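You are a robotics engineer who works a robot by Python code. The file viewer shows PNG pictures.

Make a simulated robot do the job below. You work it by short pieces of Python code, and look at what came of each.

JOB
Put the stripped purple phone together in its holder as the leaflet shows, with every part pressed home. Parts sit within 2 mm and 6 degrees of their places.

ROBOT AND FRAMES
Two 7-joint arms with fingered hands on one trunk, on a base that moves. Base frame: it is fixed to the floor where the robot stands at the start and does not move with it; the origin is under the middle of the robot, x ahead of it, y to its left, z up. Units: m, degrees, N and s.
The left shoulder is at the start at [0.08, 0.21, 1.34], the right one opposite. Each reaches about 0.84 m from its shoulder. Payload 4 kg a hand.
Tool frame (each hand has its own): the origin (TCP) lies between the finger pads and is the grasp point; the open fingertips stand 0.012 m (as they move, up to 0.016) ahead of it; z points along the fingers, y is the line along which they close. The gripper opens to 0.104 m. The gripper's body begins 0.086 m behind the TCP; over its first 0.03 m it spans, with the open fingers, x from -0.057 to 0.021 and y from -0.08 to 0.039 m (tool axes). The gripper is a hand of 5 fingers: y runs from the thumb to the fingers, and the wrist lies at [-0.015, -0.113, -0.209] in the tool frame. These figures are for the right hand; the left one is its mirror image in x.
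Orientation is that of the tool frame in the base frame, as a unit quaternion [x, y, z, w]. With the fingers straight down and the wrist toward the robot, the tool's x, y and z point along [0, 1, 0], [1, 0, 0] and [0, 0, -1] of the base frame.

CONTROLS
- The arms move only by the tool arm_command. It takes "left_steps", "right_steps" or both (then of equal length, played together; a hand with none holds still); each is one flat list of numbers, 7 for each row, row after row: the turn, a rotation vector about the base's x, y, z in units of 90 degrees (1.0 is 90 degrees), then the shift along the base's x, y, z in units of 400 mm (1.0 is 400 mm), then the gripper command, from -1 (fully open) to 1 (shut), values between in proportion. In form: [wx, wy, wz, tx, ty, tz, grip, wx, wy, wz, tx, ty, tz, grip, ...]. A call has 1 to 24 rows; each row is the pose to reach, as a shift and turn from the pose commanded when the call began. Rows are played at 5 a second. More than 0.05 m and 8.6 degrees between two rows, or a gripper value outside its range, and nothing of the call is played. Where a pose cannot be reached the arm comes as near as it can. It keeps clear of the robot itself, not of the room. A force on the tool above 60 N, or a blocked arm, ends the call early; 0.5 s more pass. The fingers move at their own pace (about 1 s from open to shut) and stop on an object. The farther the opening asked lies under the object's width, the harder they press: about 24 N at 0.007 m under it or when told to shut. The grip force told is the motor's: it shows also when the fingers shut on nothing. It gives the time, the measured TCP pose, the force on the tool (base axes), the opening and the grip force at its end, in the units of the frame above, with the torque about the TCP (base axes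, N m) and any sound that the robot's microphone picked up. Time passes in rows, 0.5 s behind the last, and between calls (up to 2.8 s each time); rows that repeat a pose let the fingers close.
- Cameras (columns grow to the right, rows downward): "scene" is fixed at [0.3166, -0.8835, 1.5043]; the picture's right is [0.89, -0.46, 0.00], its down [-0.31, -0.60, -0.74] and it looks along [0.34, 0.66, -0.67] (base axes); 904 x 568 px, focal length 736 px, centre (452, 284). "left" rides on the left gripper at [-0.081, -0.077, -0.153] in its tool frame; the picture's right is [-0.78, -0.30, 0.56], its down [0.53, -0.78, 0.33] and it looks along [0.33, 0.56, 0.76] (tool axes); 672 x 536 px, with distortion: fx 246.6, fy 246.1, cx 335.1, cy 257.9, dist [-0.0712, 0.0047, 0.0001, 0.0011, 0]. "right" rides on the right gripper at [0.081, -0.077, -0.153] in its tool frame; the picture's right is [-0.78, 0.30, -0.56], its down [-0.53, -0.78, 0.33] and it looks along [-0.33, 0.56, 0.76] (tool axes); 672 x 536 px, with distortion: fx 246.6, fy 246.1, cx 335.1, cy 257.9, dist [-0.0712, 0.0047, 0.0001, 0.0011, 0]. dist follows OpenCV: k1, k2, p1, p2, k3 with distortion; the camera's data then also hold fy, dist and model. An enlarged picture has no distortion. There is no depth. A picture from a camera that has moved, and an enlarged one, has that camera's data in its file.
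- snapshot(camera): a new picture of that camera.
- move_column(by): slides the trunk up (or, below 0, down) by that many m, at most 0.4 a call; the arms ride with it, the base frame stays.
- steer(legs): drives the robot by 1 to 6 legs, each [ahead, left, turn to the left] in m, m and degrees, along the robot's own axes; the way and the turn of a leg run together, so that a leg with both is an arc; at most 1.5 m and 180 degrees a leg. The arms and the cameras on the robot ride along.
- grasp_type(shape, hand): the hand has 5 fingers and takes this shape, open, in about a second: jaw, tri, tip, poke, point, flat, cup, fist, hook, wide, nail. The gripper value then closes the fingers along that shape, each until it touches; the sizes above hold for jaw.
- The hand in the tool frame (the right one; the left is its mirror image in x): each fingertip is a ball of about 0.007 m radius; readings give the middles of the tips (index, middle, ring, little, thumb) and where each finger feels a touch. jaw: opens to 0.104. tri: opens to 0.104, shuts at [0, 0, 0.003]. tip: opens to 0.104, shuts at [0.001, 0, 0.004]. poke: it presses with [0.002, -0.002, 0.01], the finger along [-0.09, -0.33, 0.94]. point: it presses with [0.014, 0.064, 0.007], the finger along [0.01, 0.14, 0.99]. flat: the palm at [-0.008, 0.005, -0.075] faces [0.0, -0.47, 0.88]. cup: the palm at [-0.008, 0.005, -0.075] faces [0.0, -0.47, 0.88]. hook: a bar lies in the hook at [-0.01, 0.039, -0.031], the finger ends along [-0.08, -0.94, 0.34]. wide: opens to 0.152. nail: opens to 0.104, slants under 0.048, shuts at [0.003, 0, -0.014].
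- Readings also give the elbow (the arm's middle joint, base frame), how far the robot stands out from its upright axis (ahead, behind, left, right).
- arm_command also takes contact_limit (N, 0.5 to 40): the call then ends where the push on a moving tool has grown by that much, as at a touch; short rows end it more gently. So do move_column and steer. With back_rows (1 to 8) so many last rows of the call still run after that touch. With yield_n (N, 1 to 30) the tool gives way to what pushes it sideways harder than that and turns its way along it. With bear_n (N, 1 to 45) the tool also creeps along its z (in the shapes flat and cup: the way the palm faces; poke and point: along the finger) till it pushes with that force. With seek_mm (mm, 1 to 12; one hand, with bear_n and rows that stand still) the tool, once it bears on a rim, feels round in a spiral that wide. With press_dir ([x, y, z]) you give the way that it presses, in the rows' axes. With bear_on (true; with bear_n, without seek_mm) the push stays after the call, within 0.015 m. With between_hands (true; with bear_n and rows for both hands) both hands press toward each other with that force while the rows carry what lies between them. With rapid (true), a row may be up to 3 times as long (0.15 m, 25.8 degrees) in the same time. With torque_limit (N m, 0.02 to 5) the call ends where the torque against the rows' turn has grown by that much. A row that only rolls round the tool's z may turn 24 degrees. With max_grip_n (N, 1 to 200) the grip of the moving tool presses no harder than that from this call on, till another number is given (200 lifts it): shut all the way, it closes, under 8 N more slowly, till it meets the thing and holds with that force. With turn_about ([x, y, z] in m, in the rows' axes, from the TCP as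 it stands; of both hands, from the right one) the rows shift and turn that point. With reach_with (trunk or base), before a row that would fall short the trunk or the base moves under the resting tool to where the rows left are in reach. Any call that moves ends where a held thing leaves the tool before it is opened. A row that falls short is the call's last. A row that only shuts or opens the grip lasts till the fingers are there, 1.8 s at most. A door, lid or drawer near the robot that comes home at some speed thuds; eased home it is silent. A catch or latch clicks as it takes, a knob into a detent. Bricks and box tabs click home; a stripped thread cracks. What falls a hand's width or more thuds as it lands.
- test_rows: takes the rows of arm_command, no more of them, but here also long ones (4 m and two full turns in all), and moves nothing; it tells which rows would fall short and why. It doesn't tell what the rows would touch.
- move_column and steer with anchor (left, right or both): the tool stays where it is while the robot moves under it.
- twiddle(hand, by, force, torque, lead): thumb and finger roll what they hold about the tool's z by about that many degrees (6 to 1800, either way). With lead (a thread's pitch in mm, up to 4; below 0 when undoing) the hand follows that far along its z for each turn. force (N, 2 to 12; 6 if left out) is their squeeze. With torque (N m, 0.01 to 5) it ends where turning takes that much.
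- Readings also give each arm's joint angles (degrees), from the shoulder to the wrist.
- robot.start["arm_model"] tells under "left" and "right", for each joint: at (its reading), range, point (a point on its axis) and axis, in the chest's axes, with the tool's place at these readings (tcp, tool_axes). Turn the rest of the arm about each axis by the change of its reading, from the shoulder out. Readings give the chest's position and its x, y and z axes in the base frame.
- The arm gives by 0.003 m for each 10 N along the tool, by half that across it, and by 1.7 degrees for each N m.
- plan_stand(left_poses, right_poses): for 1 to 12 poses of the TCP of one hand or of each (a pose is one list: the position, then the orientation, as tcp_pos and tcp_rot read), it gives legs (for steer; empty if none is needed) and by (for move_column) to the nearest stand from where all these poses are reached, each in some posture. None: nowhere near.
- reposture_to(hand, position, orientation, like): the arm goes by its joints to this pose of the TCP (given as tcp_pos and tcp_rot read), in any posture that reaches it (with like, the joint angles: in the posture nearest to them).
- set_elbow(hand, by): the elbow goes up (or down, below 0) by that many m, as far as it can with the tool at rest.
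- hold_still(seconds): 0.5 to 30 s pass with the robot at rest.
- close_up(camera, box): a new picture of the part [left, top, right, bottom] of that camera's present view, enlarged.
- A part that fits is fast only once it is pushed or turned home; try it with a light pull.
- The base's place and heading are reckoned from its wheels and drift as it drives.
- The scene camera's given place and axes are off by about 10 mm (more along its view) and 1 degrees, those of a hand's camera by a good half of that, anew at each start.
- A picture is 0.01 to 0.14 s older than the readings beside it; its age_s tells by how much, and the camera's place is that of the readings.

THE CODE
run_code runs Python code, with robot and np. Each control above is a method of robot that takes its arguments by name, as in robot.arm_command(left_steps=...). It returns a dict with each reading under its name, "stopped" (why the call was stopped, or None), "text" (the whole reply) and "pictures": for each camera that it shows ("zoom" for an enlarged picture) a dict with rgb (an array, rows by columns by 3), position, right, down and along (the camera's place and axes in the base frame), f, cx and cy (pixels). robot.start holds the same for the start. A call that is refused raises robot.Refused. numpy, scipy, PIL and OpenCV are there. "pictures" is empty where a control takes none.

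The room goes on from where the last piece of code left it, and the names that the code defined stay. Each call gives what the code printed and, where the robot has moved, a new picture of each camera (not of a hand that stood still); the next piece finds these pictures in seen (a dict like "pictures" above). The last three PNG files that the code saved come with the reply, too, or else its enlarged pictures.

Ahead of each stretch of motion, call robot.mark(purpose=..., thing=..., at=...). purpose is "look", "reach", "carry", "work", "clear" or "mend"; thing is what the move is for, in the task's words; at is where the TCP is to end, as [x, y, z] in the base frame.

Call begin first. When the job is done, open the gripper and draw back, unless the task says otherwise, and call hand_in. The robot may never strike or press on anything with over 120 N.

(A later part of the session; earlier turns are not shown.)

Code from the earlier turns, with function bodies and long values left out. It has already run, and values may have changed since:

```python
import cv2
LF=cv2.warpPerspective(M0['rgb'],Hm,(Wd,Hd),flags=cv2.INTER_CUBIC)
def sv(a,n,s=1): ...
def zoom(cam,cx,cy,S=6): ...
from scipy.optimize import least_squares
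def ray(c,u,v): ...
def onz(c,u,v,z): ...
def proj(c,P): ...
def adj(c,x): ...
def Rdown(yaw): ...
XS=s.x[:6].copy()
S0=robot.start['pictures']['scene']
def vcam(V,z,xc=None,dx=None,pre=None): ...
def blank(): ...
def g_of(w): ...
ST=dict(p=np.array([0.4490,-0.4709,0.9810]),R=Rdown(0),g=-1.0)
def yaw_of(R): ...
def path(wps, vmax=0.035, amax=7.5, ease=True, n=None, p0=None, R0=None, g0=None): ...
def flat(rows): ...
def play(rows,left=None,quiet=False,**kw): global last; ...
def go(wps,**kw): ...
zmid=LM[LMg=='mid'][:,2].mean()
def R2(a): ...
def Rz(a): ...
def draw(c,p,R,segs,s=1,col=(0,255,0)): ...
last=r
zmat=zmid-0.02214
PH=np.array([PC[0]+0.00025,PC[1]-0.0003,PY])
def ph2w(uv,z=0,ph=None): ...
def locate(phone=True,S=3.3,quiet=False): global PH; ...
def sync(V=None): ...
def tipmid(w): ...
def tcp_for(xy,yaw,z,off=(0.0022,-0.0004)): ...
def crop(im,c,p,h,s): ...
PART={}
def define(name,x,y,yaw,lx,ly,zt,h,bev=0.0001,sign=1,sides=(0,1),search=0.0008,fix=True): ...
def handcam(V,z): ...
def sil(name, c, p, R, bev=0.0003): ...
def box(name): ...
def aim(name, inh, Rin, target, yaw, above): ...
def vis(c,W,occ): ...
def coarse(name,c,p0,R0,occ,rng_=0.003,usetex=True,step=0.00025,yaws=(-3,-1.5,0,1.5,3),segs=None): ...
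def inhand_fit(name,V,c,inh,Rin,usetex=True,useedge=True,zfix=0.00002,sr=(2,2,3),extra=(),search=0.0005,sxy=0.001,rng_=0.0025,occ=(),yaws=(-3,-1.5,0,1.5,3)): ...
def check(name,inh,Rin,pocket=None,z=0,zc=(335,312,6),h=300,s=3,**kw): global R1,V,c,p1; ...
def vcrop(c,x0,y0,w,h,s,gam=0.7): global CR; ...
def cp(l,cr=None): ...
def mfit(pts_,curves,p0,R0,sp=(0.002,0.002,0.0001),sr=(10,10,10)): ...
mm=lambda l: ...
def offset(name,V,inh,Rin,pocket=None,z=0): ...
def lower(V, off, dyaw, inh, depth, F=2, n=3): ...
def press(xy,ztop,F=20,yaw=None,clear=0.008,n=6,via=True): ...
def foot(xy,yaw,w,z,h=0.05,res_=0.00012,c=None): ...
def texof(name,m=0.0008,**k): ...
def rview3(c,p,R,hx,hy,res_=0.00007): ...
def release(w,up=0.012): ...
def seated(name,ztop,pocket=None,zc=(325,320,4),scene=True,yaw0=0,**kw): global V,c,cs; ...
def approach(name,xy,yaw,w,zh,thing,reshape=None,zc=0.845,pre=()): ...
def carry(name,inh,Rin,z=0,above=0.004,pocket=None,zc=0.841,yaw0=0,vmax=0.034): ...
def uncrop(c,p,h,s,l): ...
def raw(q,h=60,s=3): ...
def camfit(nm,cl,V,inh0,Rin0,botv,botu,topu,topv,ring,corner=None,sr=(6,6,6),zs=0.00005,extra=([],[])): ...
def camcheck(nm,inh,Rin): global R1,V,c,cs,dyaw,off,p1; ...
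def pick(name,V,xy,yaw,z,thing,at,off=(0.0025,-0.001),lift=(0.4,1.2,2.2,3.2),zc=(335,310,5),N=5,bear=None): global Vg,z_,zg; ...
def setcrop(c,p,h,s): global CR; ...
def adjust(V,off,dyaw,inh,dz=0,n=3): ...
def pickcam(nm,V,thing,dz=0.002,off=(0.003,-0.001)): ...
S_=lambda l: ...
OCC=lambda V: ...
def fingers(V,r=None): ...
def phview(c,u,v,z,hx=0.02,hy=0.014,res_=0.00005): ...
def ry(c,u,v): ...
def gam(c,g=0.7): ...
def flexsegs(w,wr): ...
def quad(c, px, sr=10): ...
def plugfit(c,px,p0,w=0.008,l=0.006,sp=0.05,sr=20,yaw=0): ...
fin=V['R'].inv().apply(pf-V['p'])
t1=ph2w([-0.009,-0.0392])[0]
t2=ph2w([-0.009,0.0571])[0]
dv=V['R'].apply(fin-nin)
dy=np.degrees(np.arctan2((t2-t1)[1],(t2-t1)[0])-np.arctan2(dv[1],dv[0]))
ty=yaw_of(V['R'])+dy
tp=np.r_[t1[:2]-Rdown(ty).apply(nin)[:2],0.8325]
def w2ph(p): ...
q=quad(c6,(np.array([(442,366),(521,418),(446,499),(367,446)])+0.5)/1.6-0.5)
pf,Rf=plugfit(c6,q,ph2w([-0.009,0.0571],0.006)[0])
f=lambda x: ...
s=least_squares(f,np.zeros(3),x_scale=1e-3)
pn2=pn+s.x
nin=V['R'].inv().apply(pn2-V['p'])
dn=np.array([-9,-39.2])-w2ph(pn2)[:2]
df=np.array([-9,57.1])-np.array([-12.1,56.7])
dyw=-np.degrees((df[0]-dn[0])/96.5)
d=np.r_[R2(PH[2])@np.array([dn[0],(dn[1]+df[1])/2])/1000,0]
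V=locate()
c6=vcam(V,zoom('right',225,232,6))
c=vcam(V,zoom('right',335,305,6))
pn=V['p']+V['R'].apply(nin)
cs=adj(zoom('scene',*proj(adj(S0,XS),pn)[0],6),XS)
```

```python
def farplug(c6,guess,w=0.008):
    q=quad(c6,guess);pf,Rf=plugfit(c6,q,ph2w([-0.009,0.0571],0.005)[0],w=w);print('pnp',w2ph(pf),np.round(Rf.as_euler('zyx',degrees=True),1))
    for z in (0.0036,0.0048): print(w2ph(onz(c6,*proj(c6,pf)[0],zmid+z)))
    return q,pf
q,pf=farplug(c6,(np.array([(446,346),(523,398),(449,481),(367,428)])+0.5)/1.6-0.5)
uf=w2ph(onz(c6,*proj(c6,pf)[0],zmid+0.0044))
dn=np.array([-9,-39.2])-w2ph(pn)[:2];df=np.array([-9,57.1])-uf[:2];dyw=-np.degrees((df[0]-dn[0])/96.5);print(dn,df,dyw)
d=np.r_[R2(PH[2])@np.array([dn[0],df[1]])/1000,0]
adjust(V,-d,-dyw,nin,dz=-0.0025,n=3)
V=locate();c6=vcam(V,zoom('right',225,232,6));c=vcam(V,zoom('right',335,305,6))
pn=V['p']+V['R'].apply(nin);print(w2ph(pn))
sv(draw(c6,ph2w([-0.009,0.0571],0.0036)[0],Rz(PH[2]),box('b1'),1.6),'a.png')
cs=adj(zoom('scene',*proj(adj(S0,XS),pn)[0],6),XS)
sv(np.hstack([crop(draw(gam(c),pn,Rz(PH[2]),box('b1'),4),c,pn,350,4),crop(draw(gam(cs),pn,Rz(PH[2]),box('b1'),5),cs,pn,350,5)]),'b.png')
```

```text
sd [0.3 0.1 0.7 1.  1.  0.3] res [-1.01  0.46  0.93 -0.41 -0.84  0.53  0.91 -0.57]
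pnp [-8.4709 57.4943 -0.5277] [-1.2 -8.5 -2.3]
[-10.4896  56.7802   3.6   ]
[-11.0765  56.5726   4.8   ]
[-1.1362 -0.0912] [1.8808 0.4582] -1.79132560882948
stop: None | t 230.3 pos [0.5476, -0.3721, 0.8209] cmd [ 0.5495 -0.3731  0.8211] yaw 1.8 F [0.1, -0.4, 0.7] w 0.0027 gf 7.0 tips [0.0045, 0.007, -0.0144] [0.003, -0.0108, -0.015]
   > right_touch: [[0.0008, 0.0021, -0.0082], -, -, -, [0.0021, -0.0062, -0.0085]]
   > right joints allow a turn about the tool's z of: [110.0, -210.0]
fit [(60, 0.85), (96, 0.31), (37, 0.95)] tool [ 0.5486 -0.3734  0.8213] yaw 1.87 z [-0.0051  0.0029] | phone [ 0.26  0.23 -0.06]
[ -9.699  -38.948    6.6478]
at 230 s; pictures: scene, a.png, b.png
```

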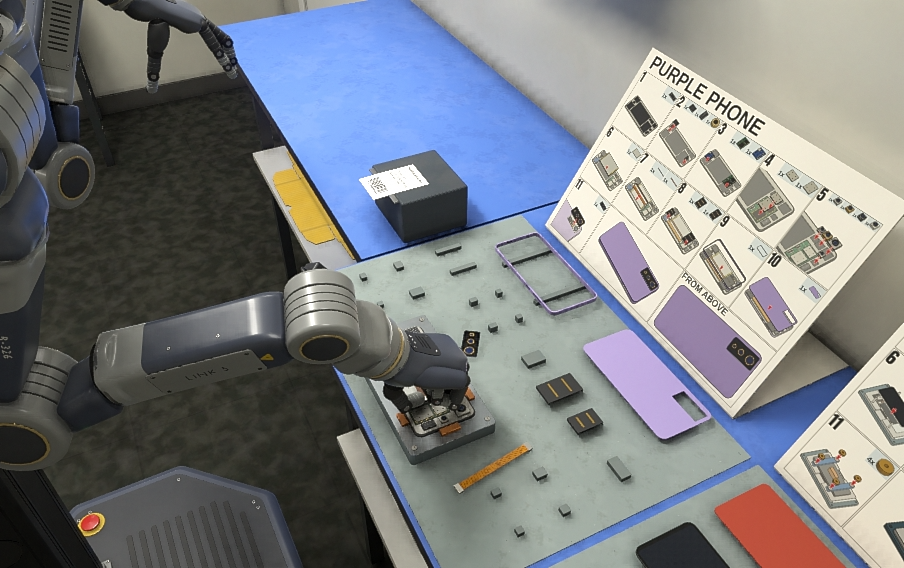

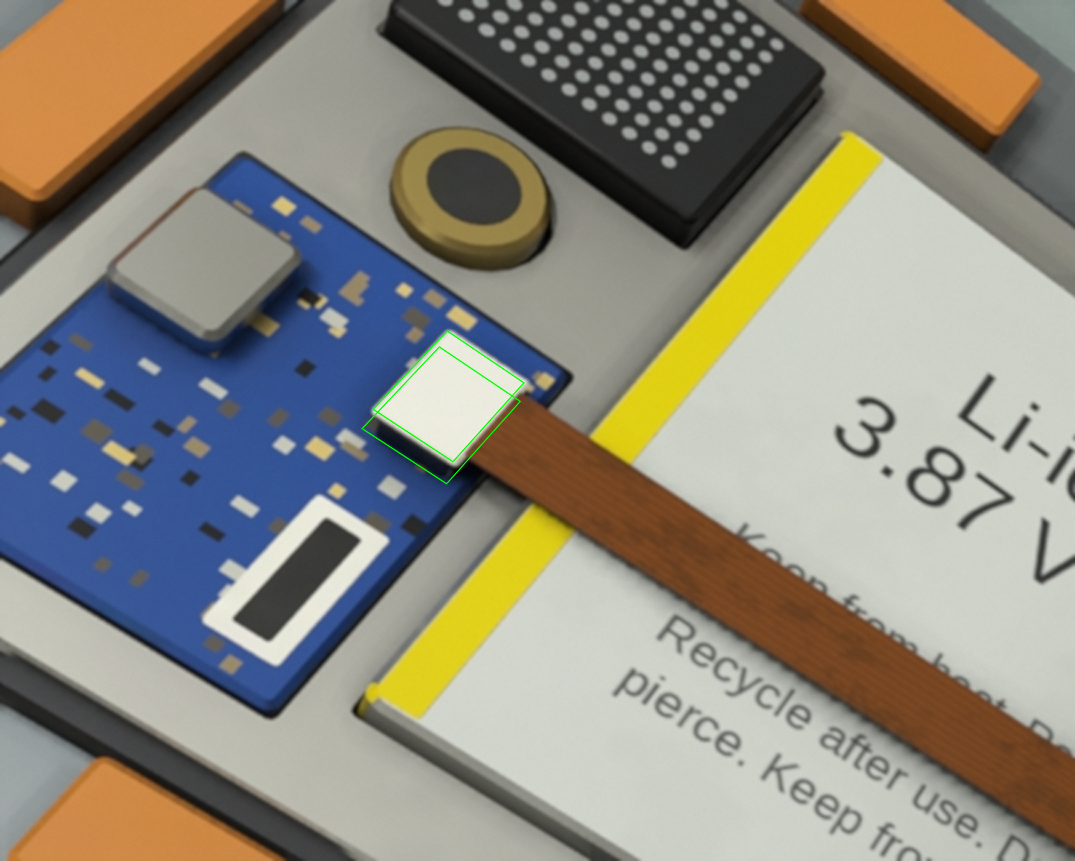

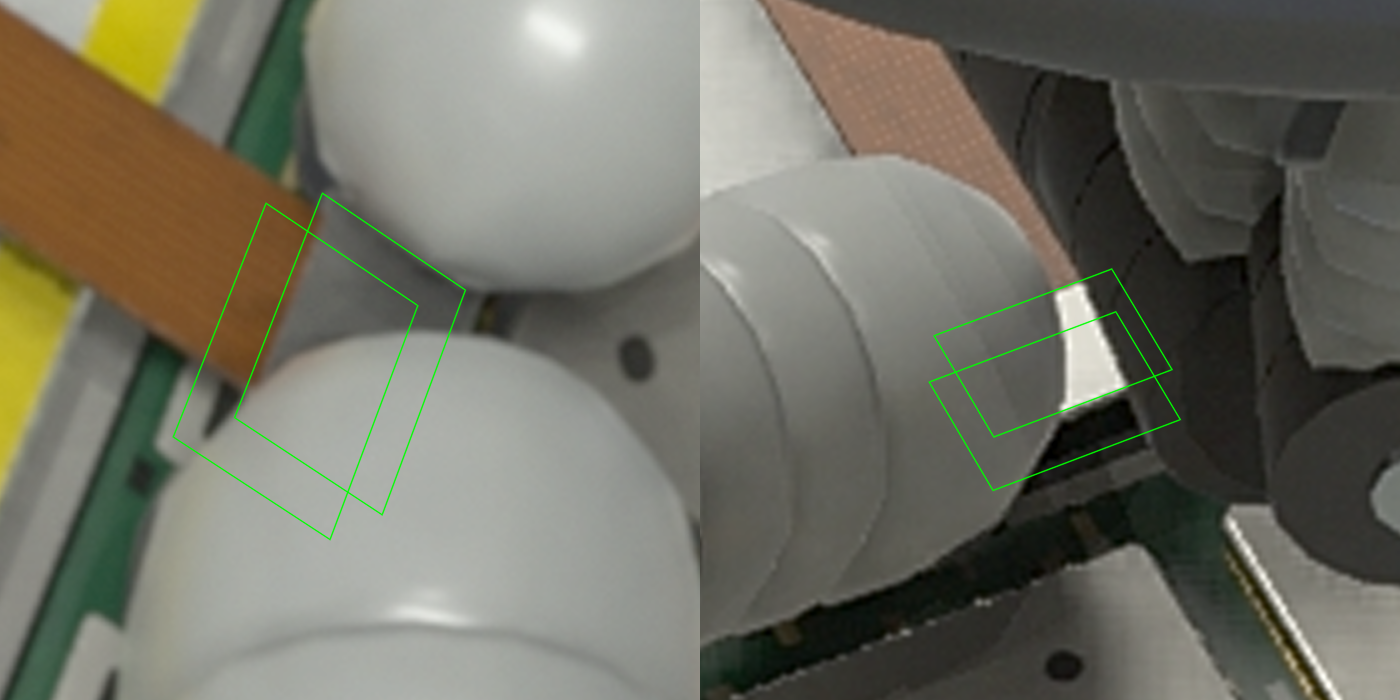

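```python
r=lower(V,[-0.0004,0,0],0,nin,0.0028,F=4,n=4)
V=locate();c6=vcam(V,zoom('right',225,232,6));c=vcam(V,zoom('right',335,305,6))
pn=V['p']+V['R'].apply(nin);print(w2ph(pn))
sv(draw(c6,ph2w([-0.009,0.0571],0.0036)[0],Rz(PH[2]),box('b1'),1.6),'a.png')
cs=adj(zoom('scene',*proj(adj(S0,XS),pn)[0],6),XS);t1=ph2w([-0.009,-0.0392],0.0036)[0]
sv(np.hstack([crop(draw(gam(c),t1,Rz(PH[2]),box('b1'),4),c,pn,350,4),crop(draw(gam(cs),t1,Rz(PH[2]),box('b1'),5),cs,pn,350,5)]),'b.png')
```

```text
stop: None | t 231.4 pos [0.5491, -0.3723, 0.8179] cmd [ 0.549  -0.3734  0.8179] yaw 1.9 F [-2.7, -0.8, 5.0] w 0.0038 gf 6.6 tips [0.0045, 0.007, -0.0144] [0.003, -0.0108, -0.015]
   > right_mean force: [-0.92, -0.42, 4.56]
   > right_touch: [[0.0014, 0.0017, -0.0083], -, -, -, [0.0021, -0.0065, -0.0079]]
   > right joints allow a turn about the tool's z of: [110.0, -200.0]
   > heard: snap
fit [(54, 0.85), (99, 0.31), (36, 0.9)] tool [ 0.5498 -0.3733  0.8182] yaw 1.94 z [0.0021 0.0022] | phone [ 0.42  0.24 -0.02]
[ -8.8145 -38.9208   3.5349]
at 231 s; pictures: scene, right, a.png, b.png
```

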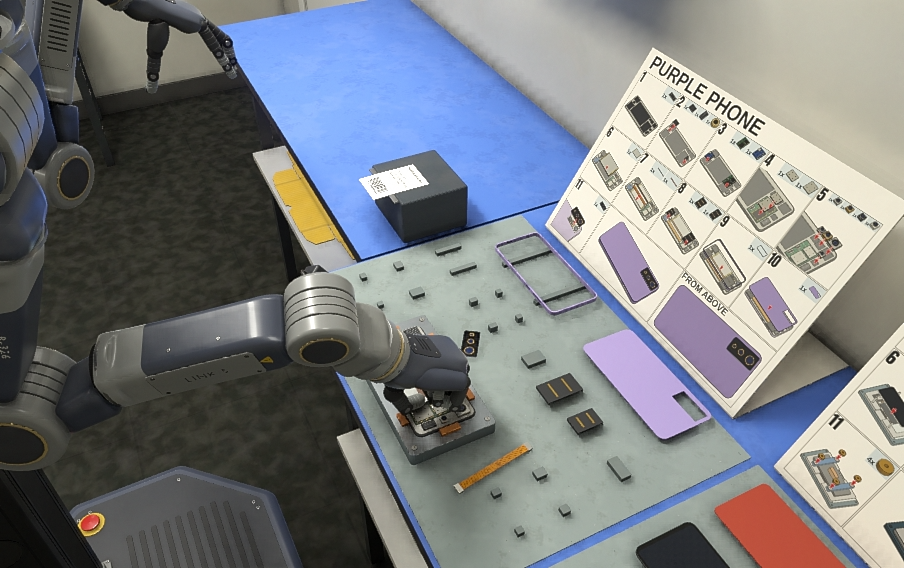

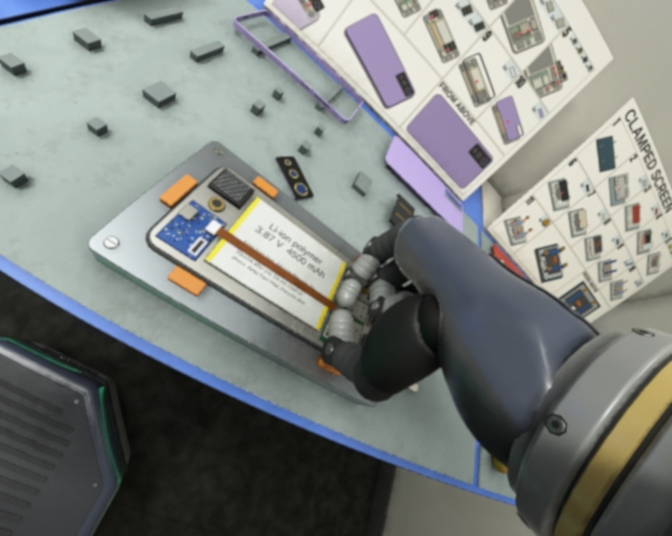

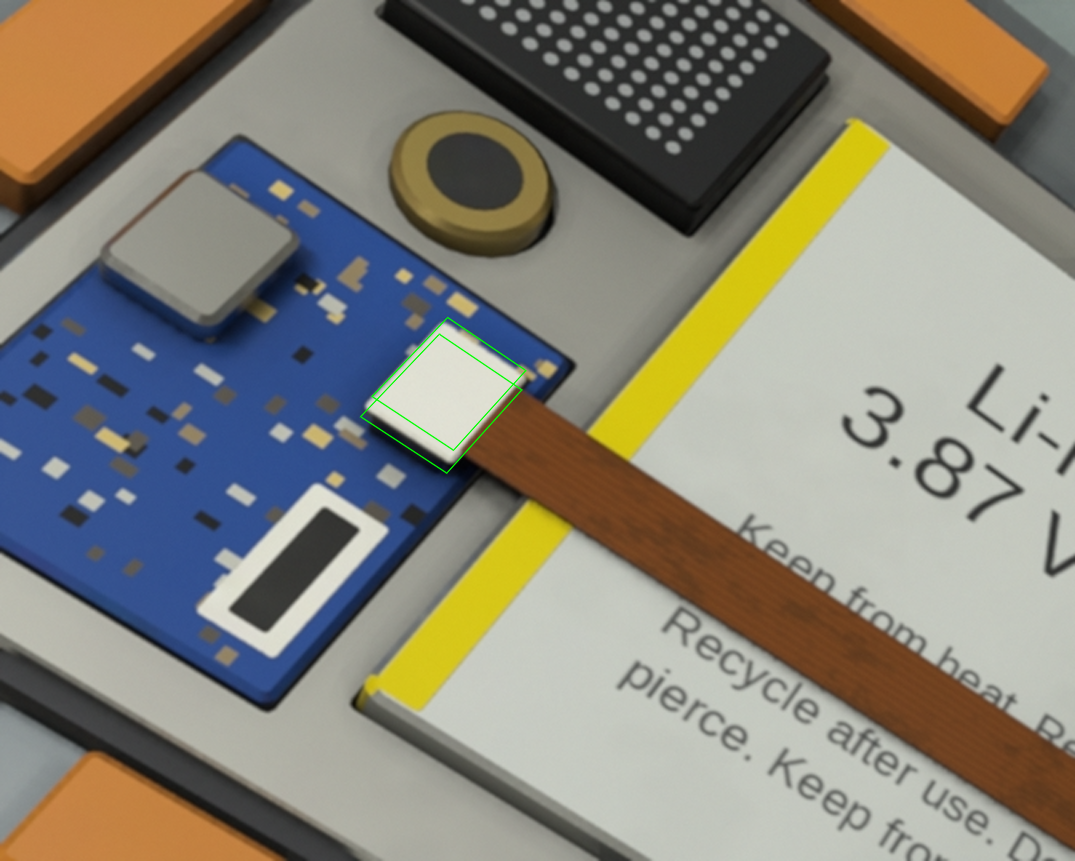

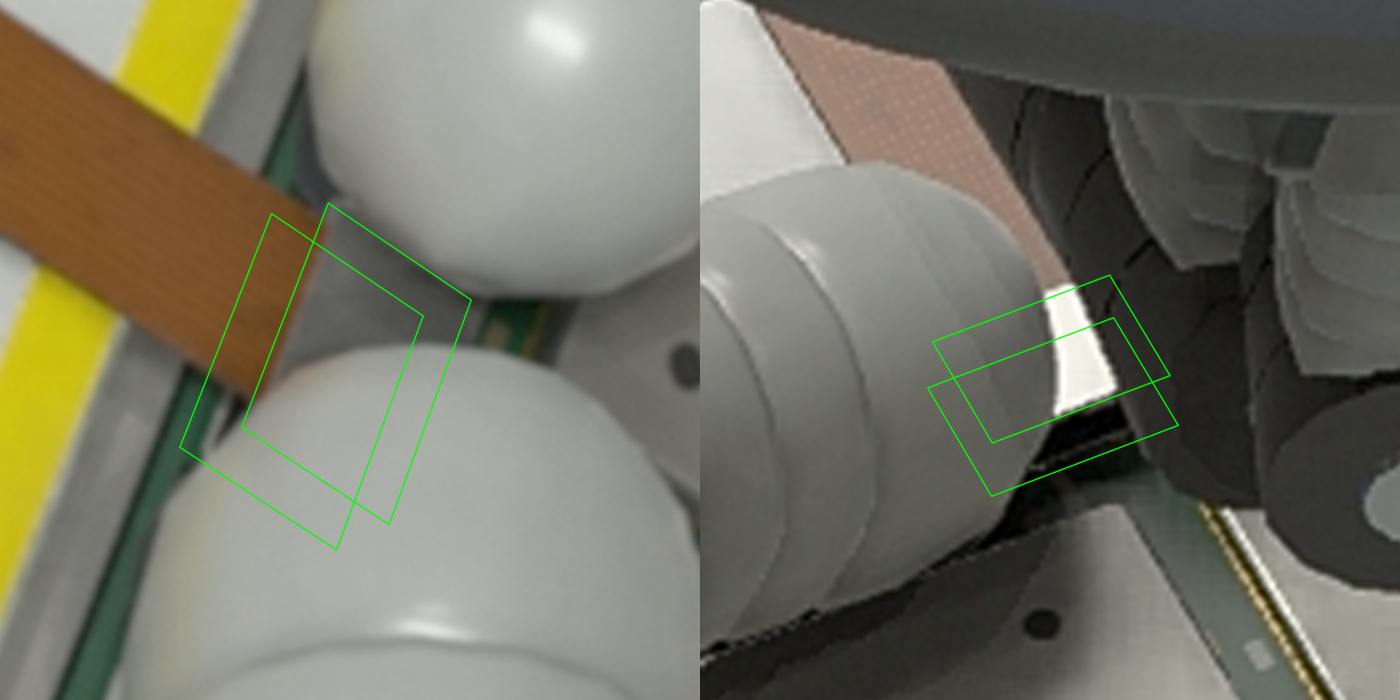

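```python
sync(V)
t2=ph2w([-0.0093,0.0571])[0]
IDX=(0.003,0.0085)
pp=tcp_for(t2,1.9,zmid+0.0048-0.0071+0.003,IDX)
robot.mark(purpose='clear',thing='brown flex cable',at=list(V['p']+[0,0,0.010]))
g=g_of(0.009)
play([[0,0,0,0,0,0.0015,1],[0,0,0,0,0,0.002,g],[0,0,0,0,0,0.003,g],[0,0,0,0,0,0.007,g],[0,0,0,0,0,0.012,g]],quiet=True)
robot.mark(purpose='work',thing='brown flex cable',at=list(pp-[0,0,0.004]))
sync()
go([(np.r_[pp[:2],0.830],None,None),(pp,None,None)],vmax=0.028)
V=locate();c=vcam(V,zoom('right',335,305,6));print(last['right_fingertips'])
t2=ph2w([-0.009,0.0571],0.0036)[0];cs=adj(zoom('scene',*proj(adj(S0,XS),t2)[0],6),XS)
print(w2ph(V['p']+V['R'].apply(last['right_fingertips'][0])))
sv(np.hstack([crop(draw(gam(c),t2,Rz(PH[2]),box('b1'),3),c,t2,350,3),crop(draw(gam(cs),t2,Rz(PH[2]),box('b1'),4),cs,t2,350,4)]),'b.png')
```

```text
stop: None | t 234.7 pos [0.5403, -0.2766, 0.8255] cmd [ 0.5402 -0.2758  0.8255] yaw 1.8 F [-0.5, 0.1, 1.0] w 0.0096 gf 0.0 tips [0.0034, 0.0123, -0.0131] [0.0023, -0.0135, -0.0154]
   > right joints allow a turn about the tool's z of: [80.0, -230.0]
fit [(54, 0.46), (43, 0.44), (108, 0.64)] tool [ 0.5395 -0.2784  0.8257] yaw 1.90 z [-0.0064  0.    ] | phone [0.4  0.44 0.01]
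[[0.0034, 0.0123, -0.0131], [-0.0091, -0.004, -0.0474], [-0.0249, -0.0066, -0.0559], [-0.0354, -0.0085, -0.0618], [0.0023, -0.0135, -0.0154]]
[-5.9848 54.9181 13.988 ]
at 235 s; pictures: scene, right, b.png
```

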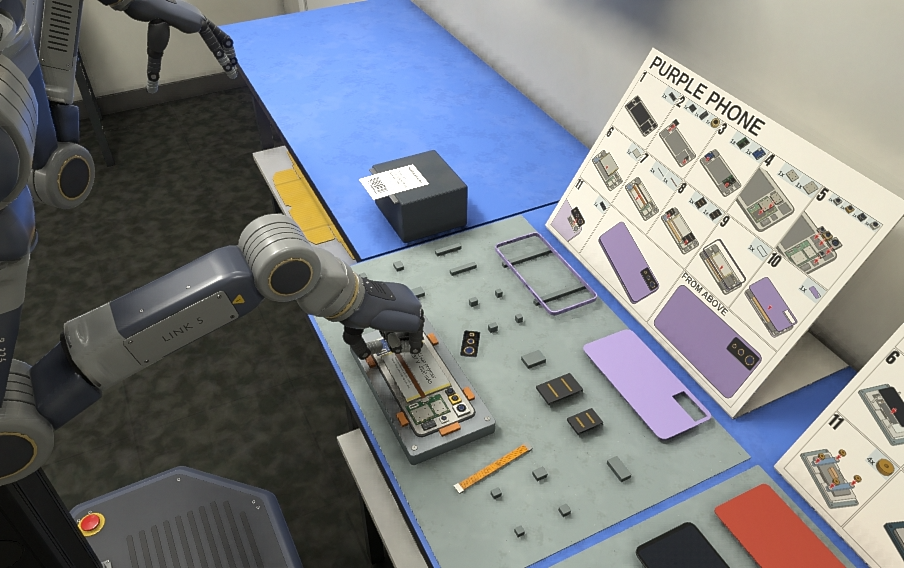

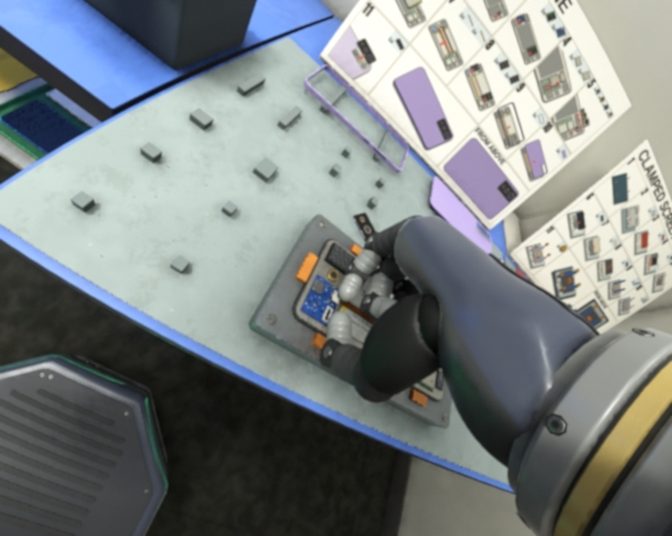

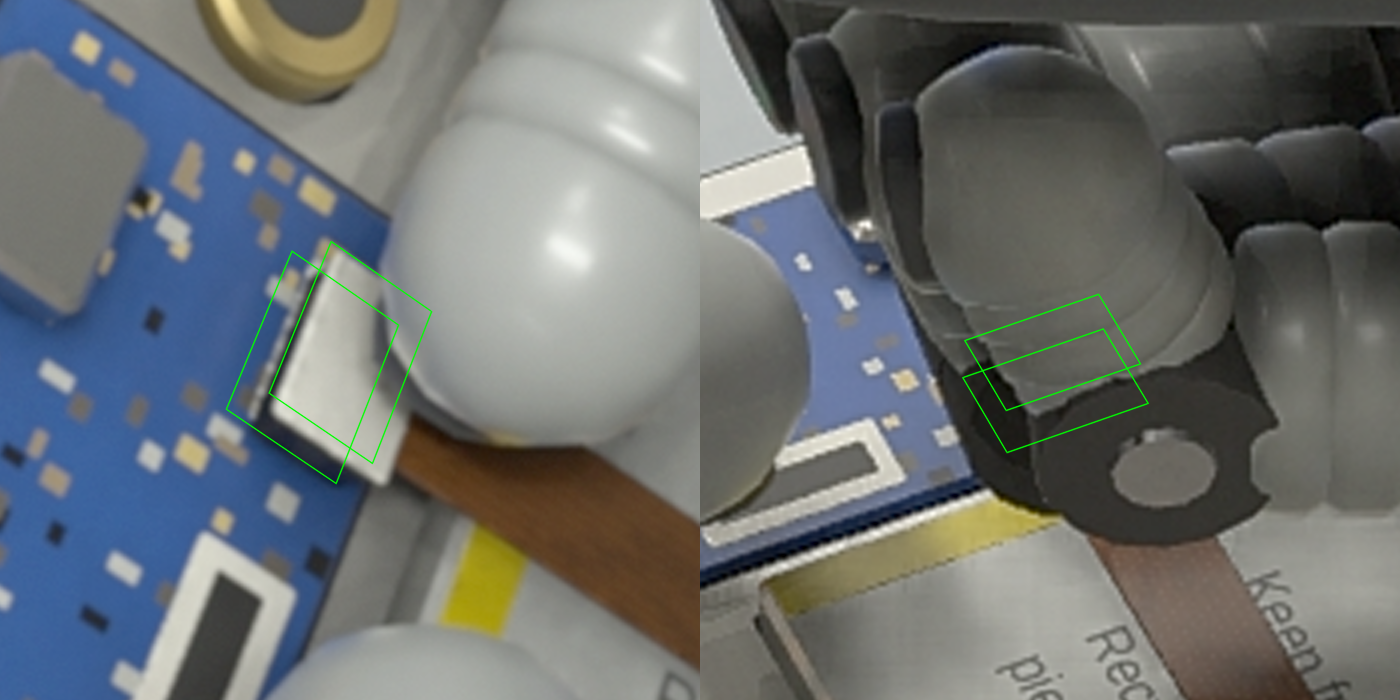

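```python
d=R2(PH[2])@np.array([-0.0012,0.0024]);sync(V)
r=play([[0,0,0,*d,-0.001,ST['g']]]+[[0,0,0,*d,-0.003,ST['g']]]*5,bear_n=7,press_dir=[0,0,-1])
V=locate();c=vcam(V,zoom('right',335,305,6));print(last['right_fingertips'])
t2=ph2w([-0.009,0.0571],0.0036)[0]
print(w2ph(V['p']+V['R'].apply(last['right_fingertips'][0])))
sv(crop(draw(gam(c),t2,Rz(PH[2]),box('b1'),3),c,t2,350,3),'b.png')
```

```text
stop: None | t 236.2 pos [0.5403, -0.2743, 0.8205] cmd [ 0.5384 -0.276   0.8205] yaw 1.8 F [-0.3, -0.1, 7.8] w 0.0101 gf 0.0 tips [0.0033, 0.0102, -0.0146] [0.0023, -0.0135, -0.0154]
   > right_mean force: [0.74, -0.28, 6.99]
   > right_touch: [[0.0035, 0.0105, -0.0083], -, -, -, -]
   > right joints allow a turn about the tool's z of: [90.0, -230.0]
fit [(54, 0.57), (31, 0.23), (108, 0.56)] tool [ 0.5403 -0.2758  0.8202] yaw 1.94 z [0.0032 0.0018] | phone [0.37 0.42 0.02]
[[0.0033, 0.0102, -0.0146], [-0.0091, -0.004, -0.0474], [-0.0249, -0.0066, -0.0559], [-0.0354, -0.0085, -0.0618], [0.0023, -0.0135, -0.0154]]
[-7.5153 57.3752 10.1048]
at 236 s; pictures: scene, right, b.png
```

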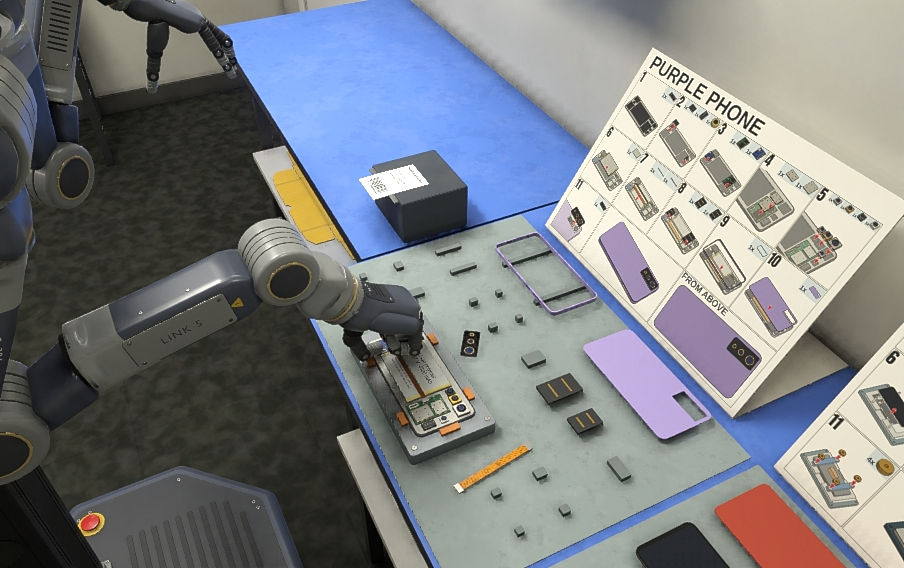

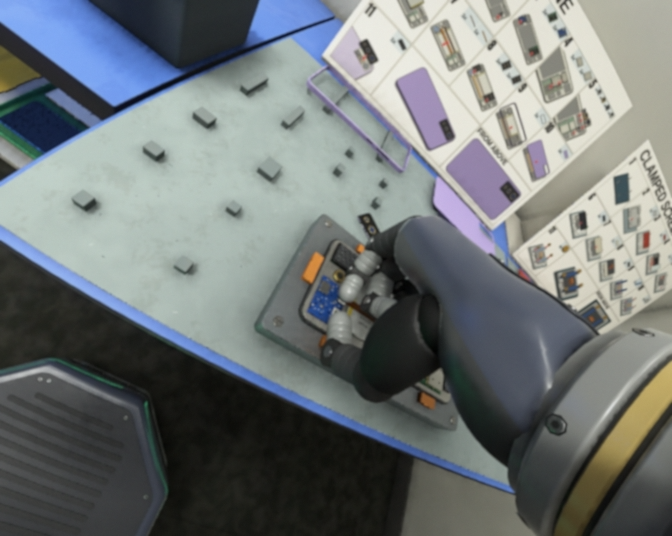

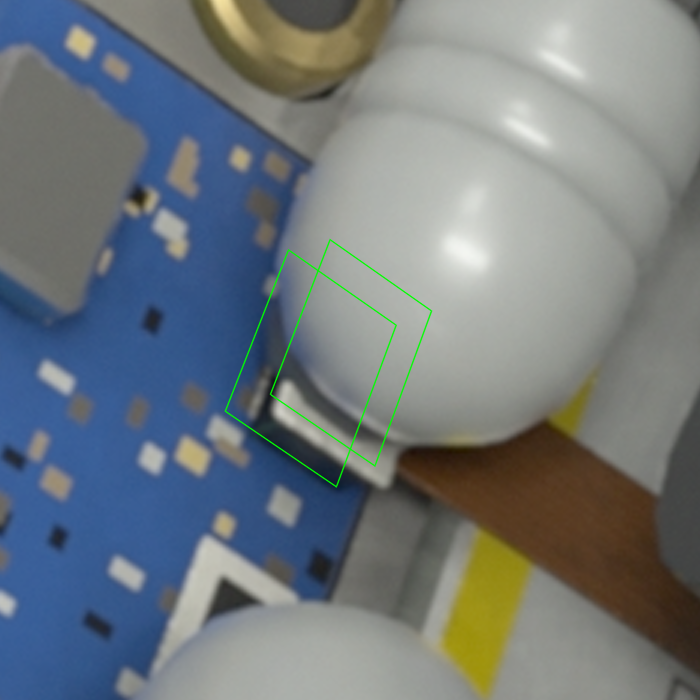

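```python
im=LF[int(470/0.55):int(620/0.55),int(380/0.55):int(600/0.55)]
im2=LF[int(362/0.55):int(420/0.55),int(570/0.55):int(662/0.55)]
a=cv2.resize(im,None,fx=3.4,fy=3.4,interpolation=cv2.INTER_CUBIC);b=cv2.resize(im2,(a.shape[1],int(im2.shape[0]*a.shape[1]/im2.shape[1])),interpolation=cv2.INTER_CUBIC)
sv(np.vstack([a,b[200:600]]),'a.png')
Po=PART['orange']
sv(np.hstack([foot(Po['p'][:2],yw,0.009,zmat+0.007,h=0.06,res_=0.00017) for yw in(-82.6,97.4)]),'b.png')
for yw in(-82.6,97.4):
    rows=path([(np.r_[ST['p'][:2],0.85],None,None),(tcp_for(Po['p'],yw,0.84),yw,None),(tcp_for(Po['p'],yw,0.796),yw,None)])
    print(yw,len(rows),robot.test_rows(right_steps=flat(rows))['text'][:300])
```

```text
-82.6 17 every row is in reach
right fingertips at the last pose, as now bent (base frame): [[0.583, -0.482, 0.805], [0.569, -0.469, 0.837], [0.553, -0.468, 0.846], [0.542, -0.468, 0.852], [0.58, -0.458, 0.805]]
97.4 18 every row is in reach
right fingertips at the last pose, as now bent (base frame): [[0.578, -0.46, 0.805], [0.592, -0.473, 0.837], [0.608, -0.474, 0.846], [0.619, -0.473, 0.852], [0.581, -0.484, 0.805]]
at 236 s; pictures: scene, a.png, b.png
```

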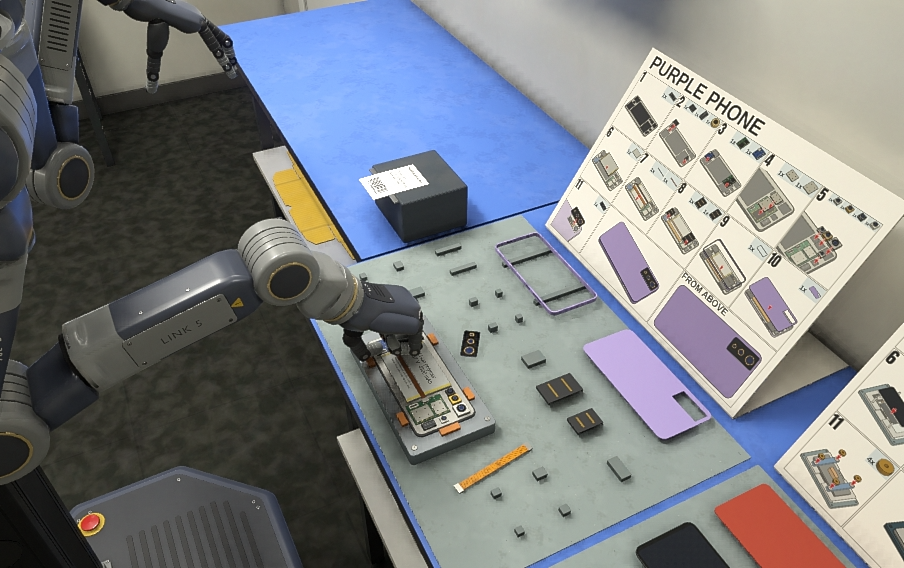

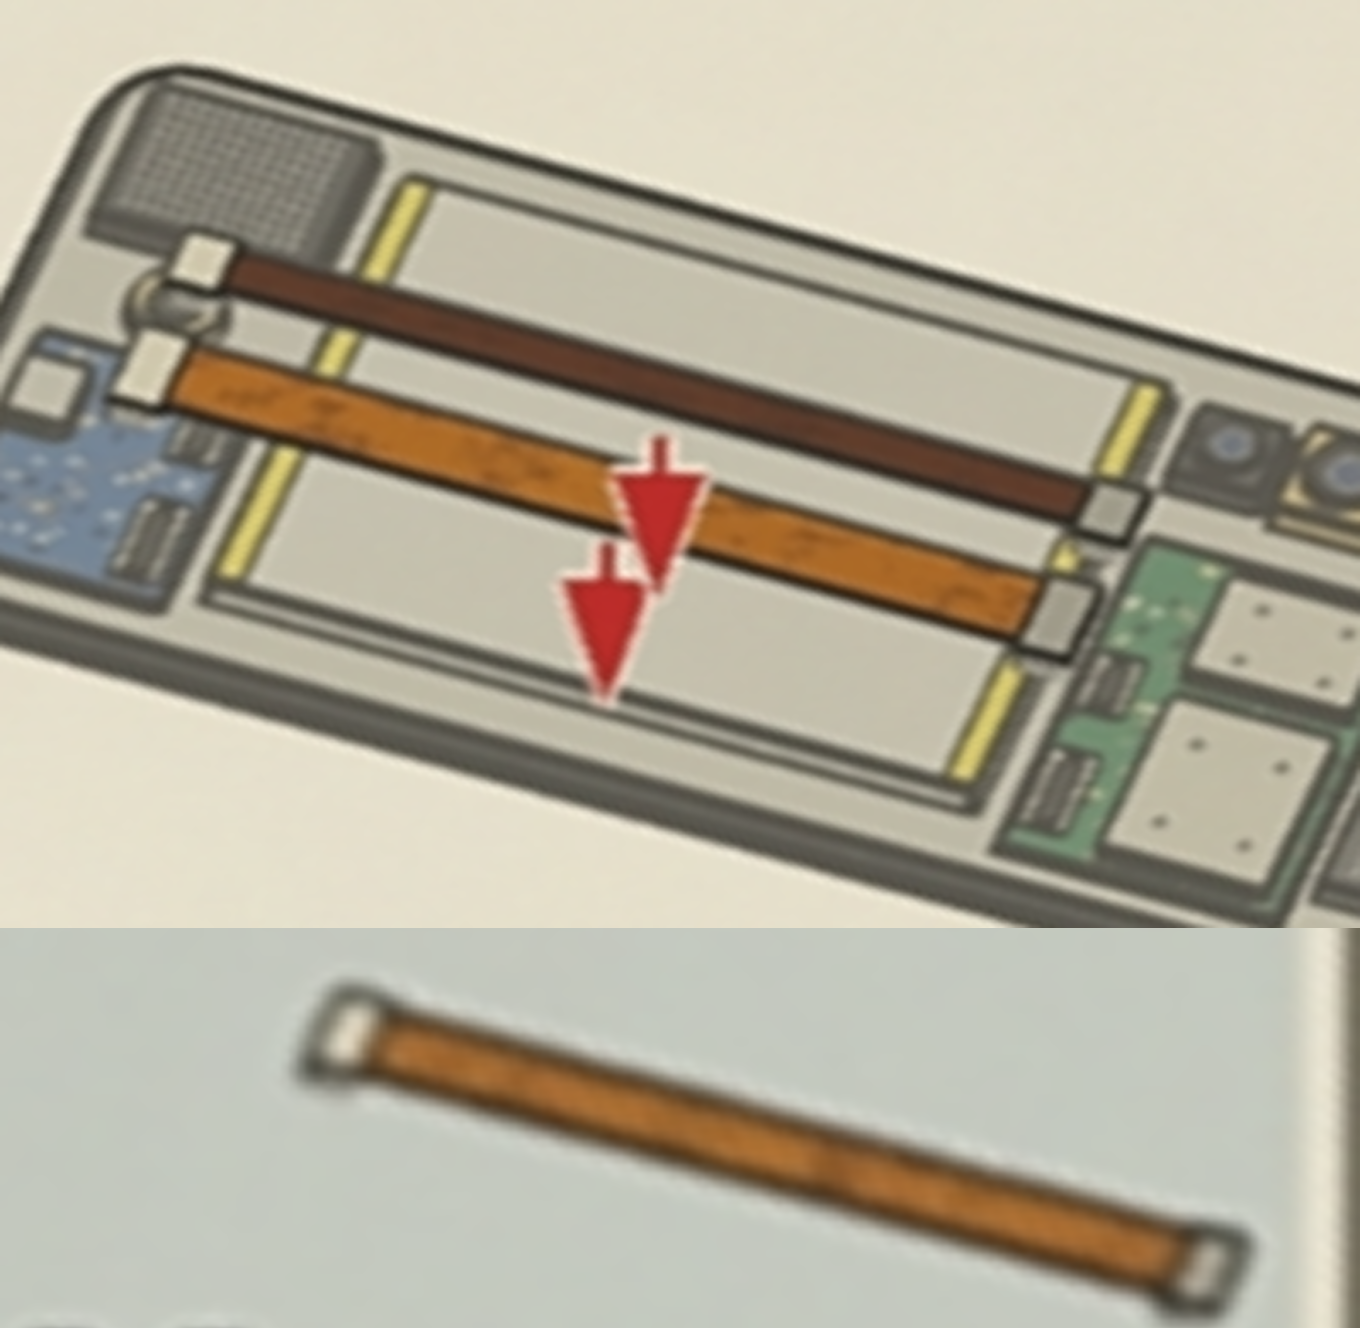

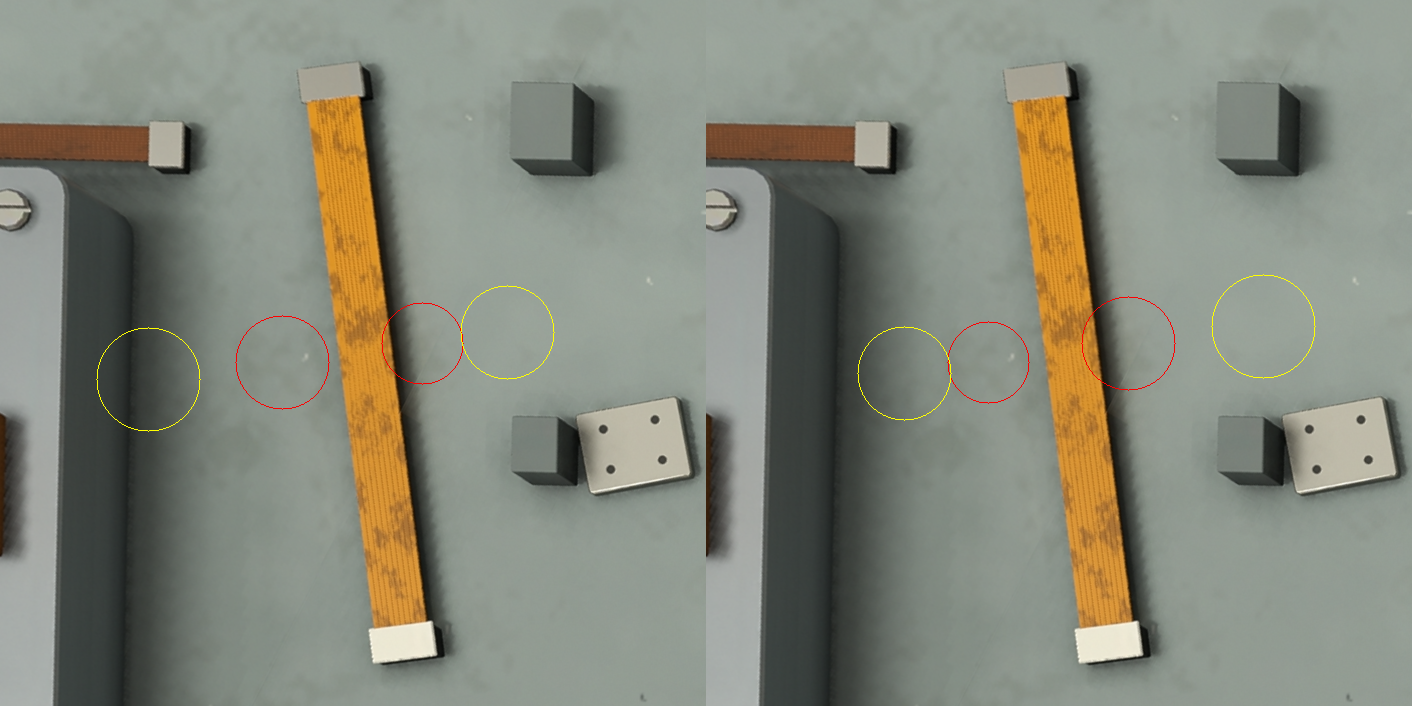

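```python
sync(V);ST['p'][2]-=0.0033
Po=PART['orange'];Po['yaw']=97.37
gp=Po['p'][:2]+R2(97.37)@[0,-0.0015];OFN=(0.003,-0.0018)
robot.mark(purpose='reach',thing='orange flex cable',at=list(tcp_for(gp,97.4,0.7965,OFN)))
g=g_of(0.0105)
go([(ST['p']+[0,0,0.018],None,None),(np.r_[0.575,-0.45,0.842],85,g),(tcp_for(gp,97.4,0.828,OFN),97.4,g),(tcp_for(gp,97.4,0.8035,OFN),None,g)],vmax=0.024,amax=7.5)
V=locate();c=vcam(V,zoom('right',300,290,3));cs=adj(zoom('scene',*proj(adj(S0,XS),Po['p'])[0],5),XS)
print(last['right_fingertips'])
sv(draw(gam(c),Po['p'],Rz(Po['yaw']),flexsegs(0.011,0.009),2),'a.png')
```

```text
stop: None | t 240.3 pos [0.5826, -0.4686, 0.8022] cmd [ 0.585  -0.47    0.8035] yaw 97.6 F [0.2, 0.0, -0.1] w 0.0106 gf 0.1 tips [0.0032, 0.012, -0.0134] [0.0023, -0.0135, -0.0154]
   > right joints allow a turn about the tool's z of: [310.0, -70.0]
fit [(46, 0.43), (131, 0.27), (38, 0.28)] tool [ 0.5823 -0.4687  0.8024] yaw 97.47 z [-0.0053 -0.0024] | phone [0.41 0.42 0.01]
[[0.0032, 0.012, -0.0134], [-0.0086, -0.0034, -0.0468], [-0.0249, -0.0066, -0.0559], [-0.0354, -0.0085, -0.0618], [0.0023, -0.0135, -0.0154]]
at 240 s; pictures: scene, right, a.png
```

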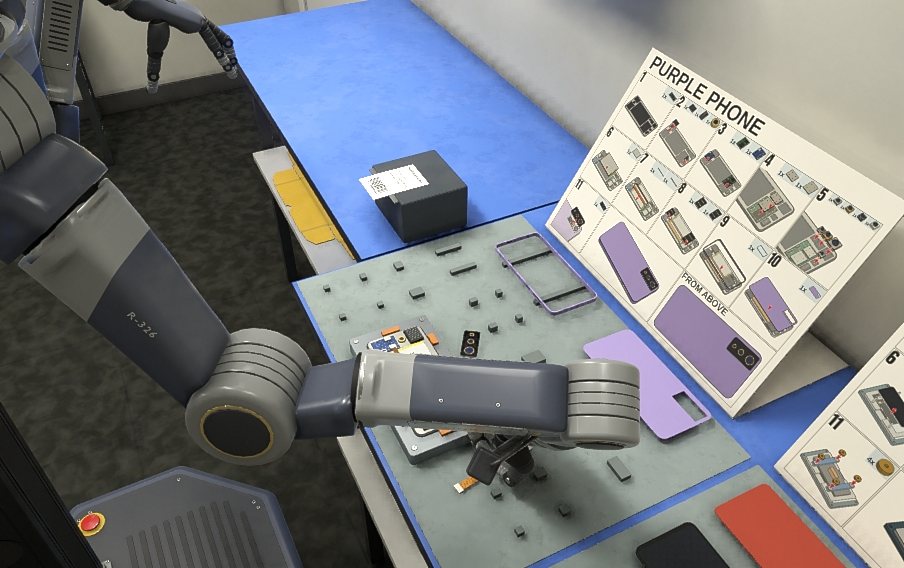

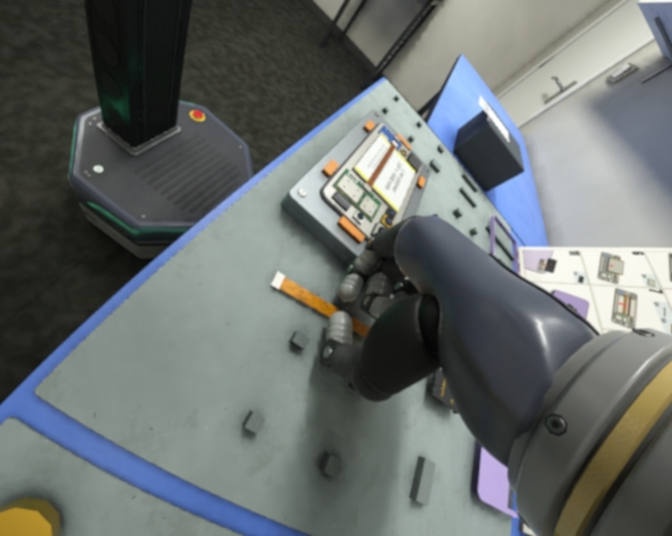

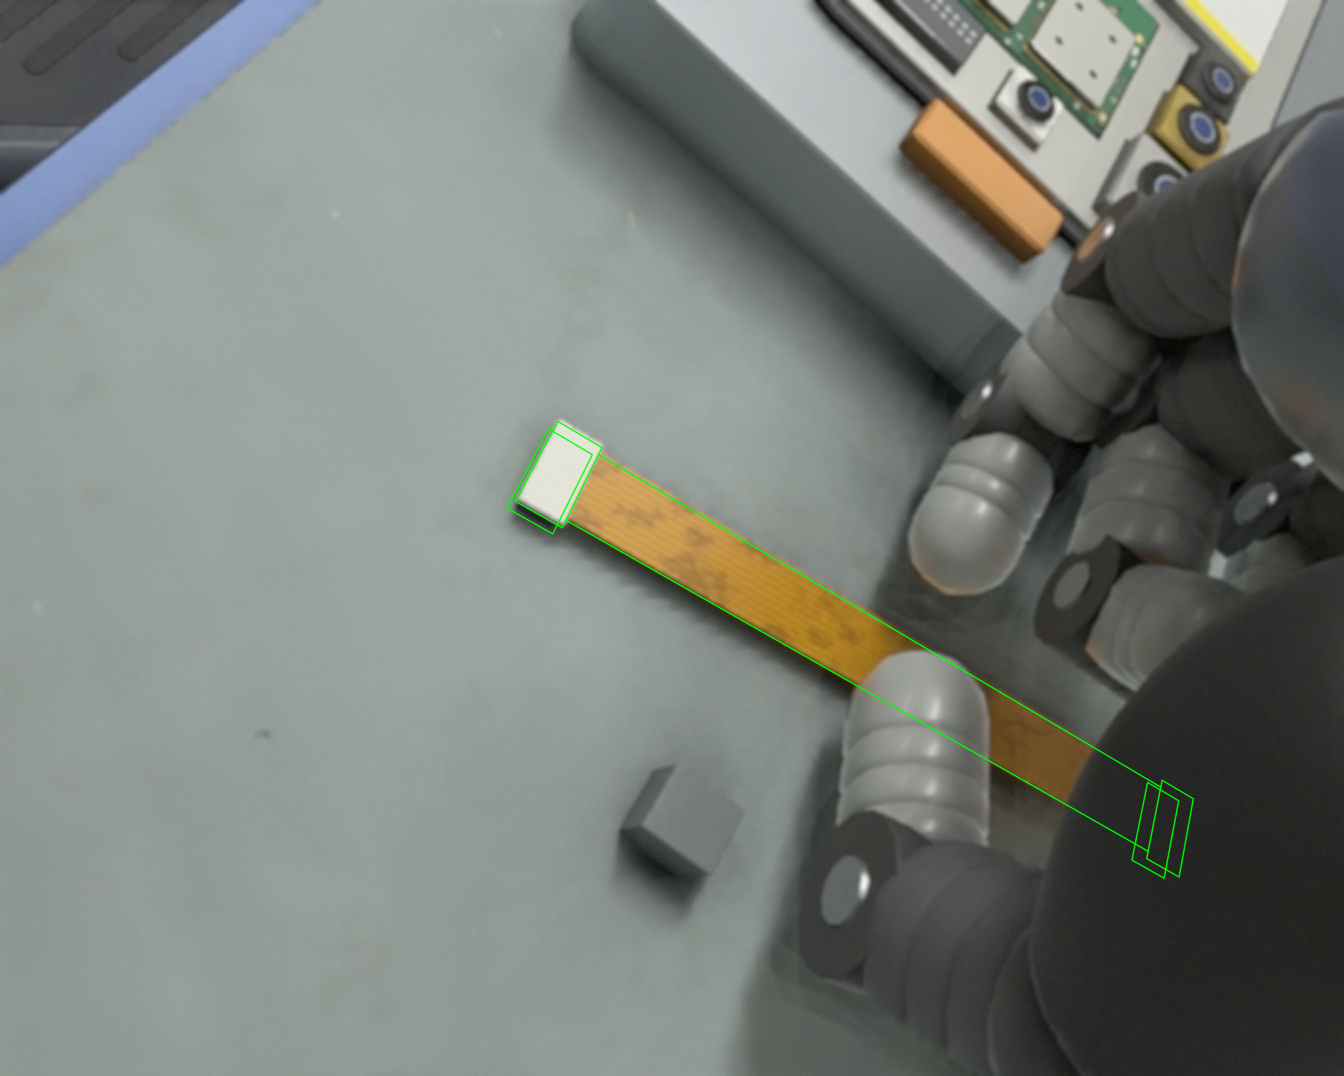

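```python
for nm,(u,v) in dict(DIP=(985,392),PIP=(1095,240),TH=(846,890)).items():
    o,d=ray(c,(u+0.5)/2-0.5,(v+0.5)/2-0.5);o=V['R'].inv().apply(o-V['p']);d=V['R'].inv().apply(d)
    print(nm,[np.round((o+d*(x-o[0])/d[0])*1000,1) for x in (0.009,0.011,0.013,0.015)])
print(tcp_for(gp,97.4,0.7965,OFN))
blank()
```

```text
DIP [array([  9. ,  29.2, -17.6]), array([ 11. ,  26.5, -21.3]), array([ 13. ,  23.8, -24.9]), array([ 15. ,  21. , -28.6])]
PIP [array([  9. ,  47.4, -33.2]), array([ 11. ,  44.1, -36.4]), array([ 13. ,  40.9, -39.7]), array([ 15. ,  37.6, -42.9])]
TH [array([  9. , -35.3, -21.5]), array([ 11. , -36.3, -25. ]), array([ 13. , -37.3, -28.6]), array([ 15. , -38.2, -32.2])]
[ 0.585  -0.47    0.7965]
at 240 s; pictures: z.png
```

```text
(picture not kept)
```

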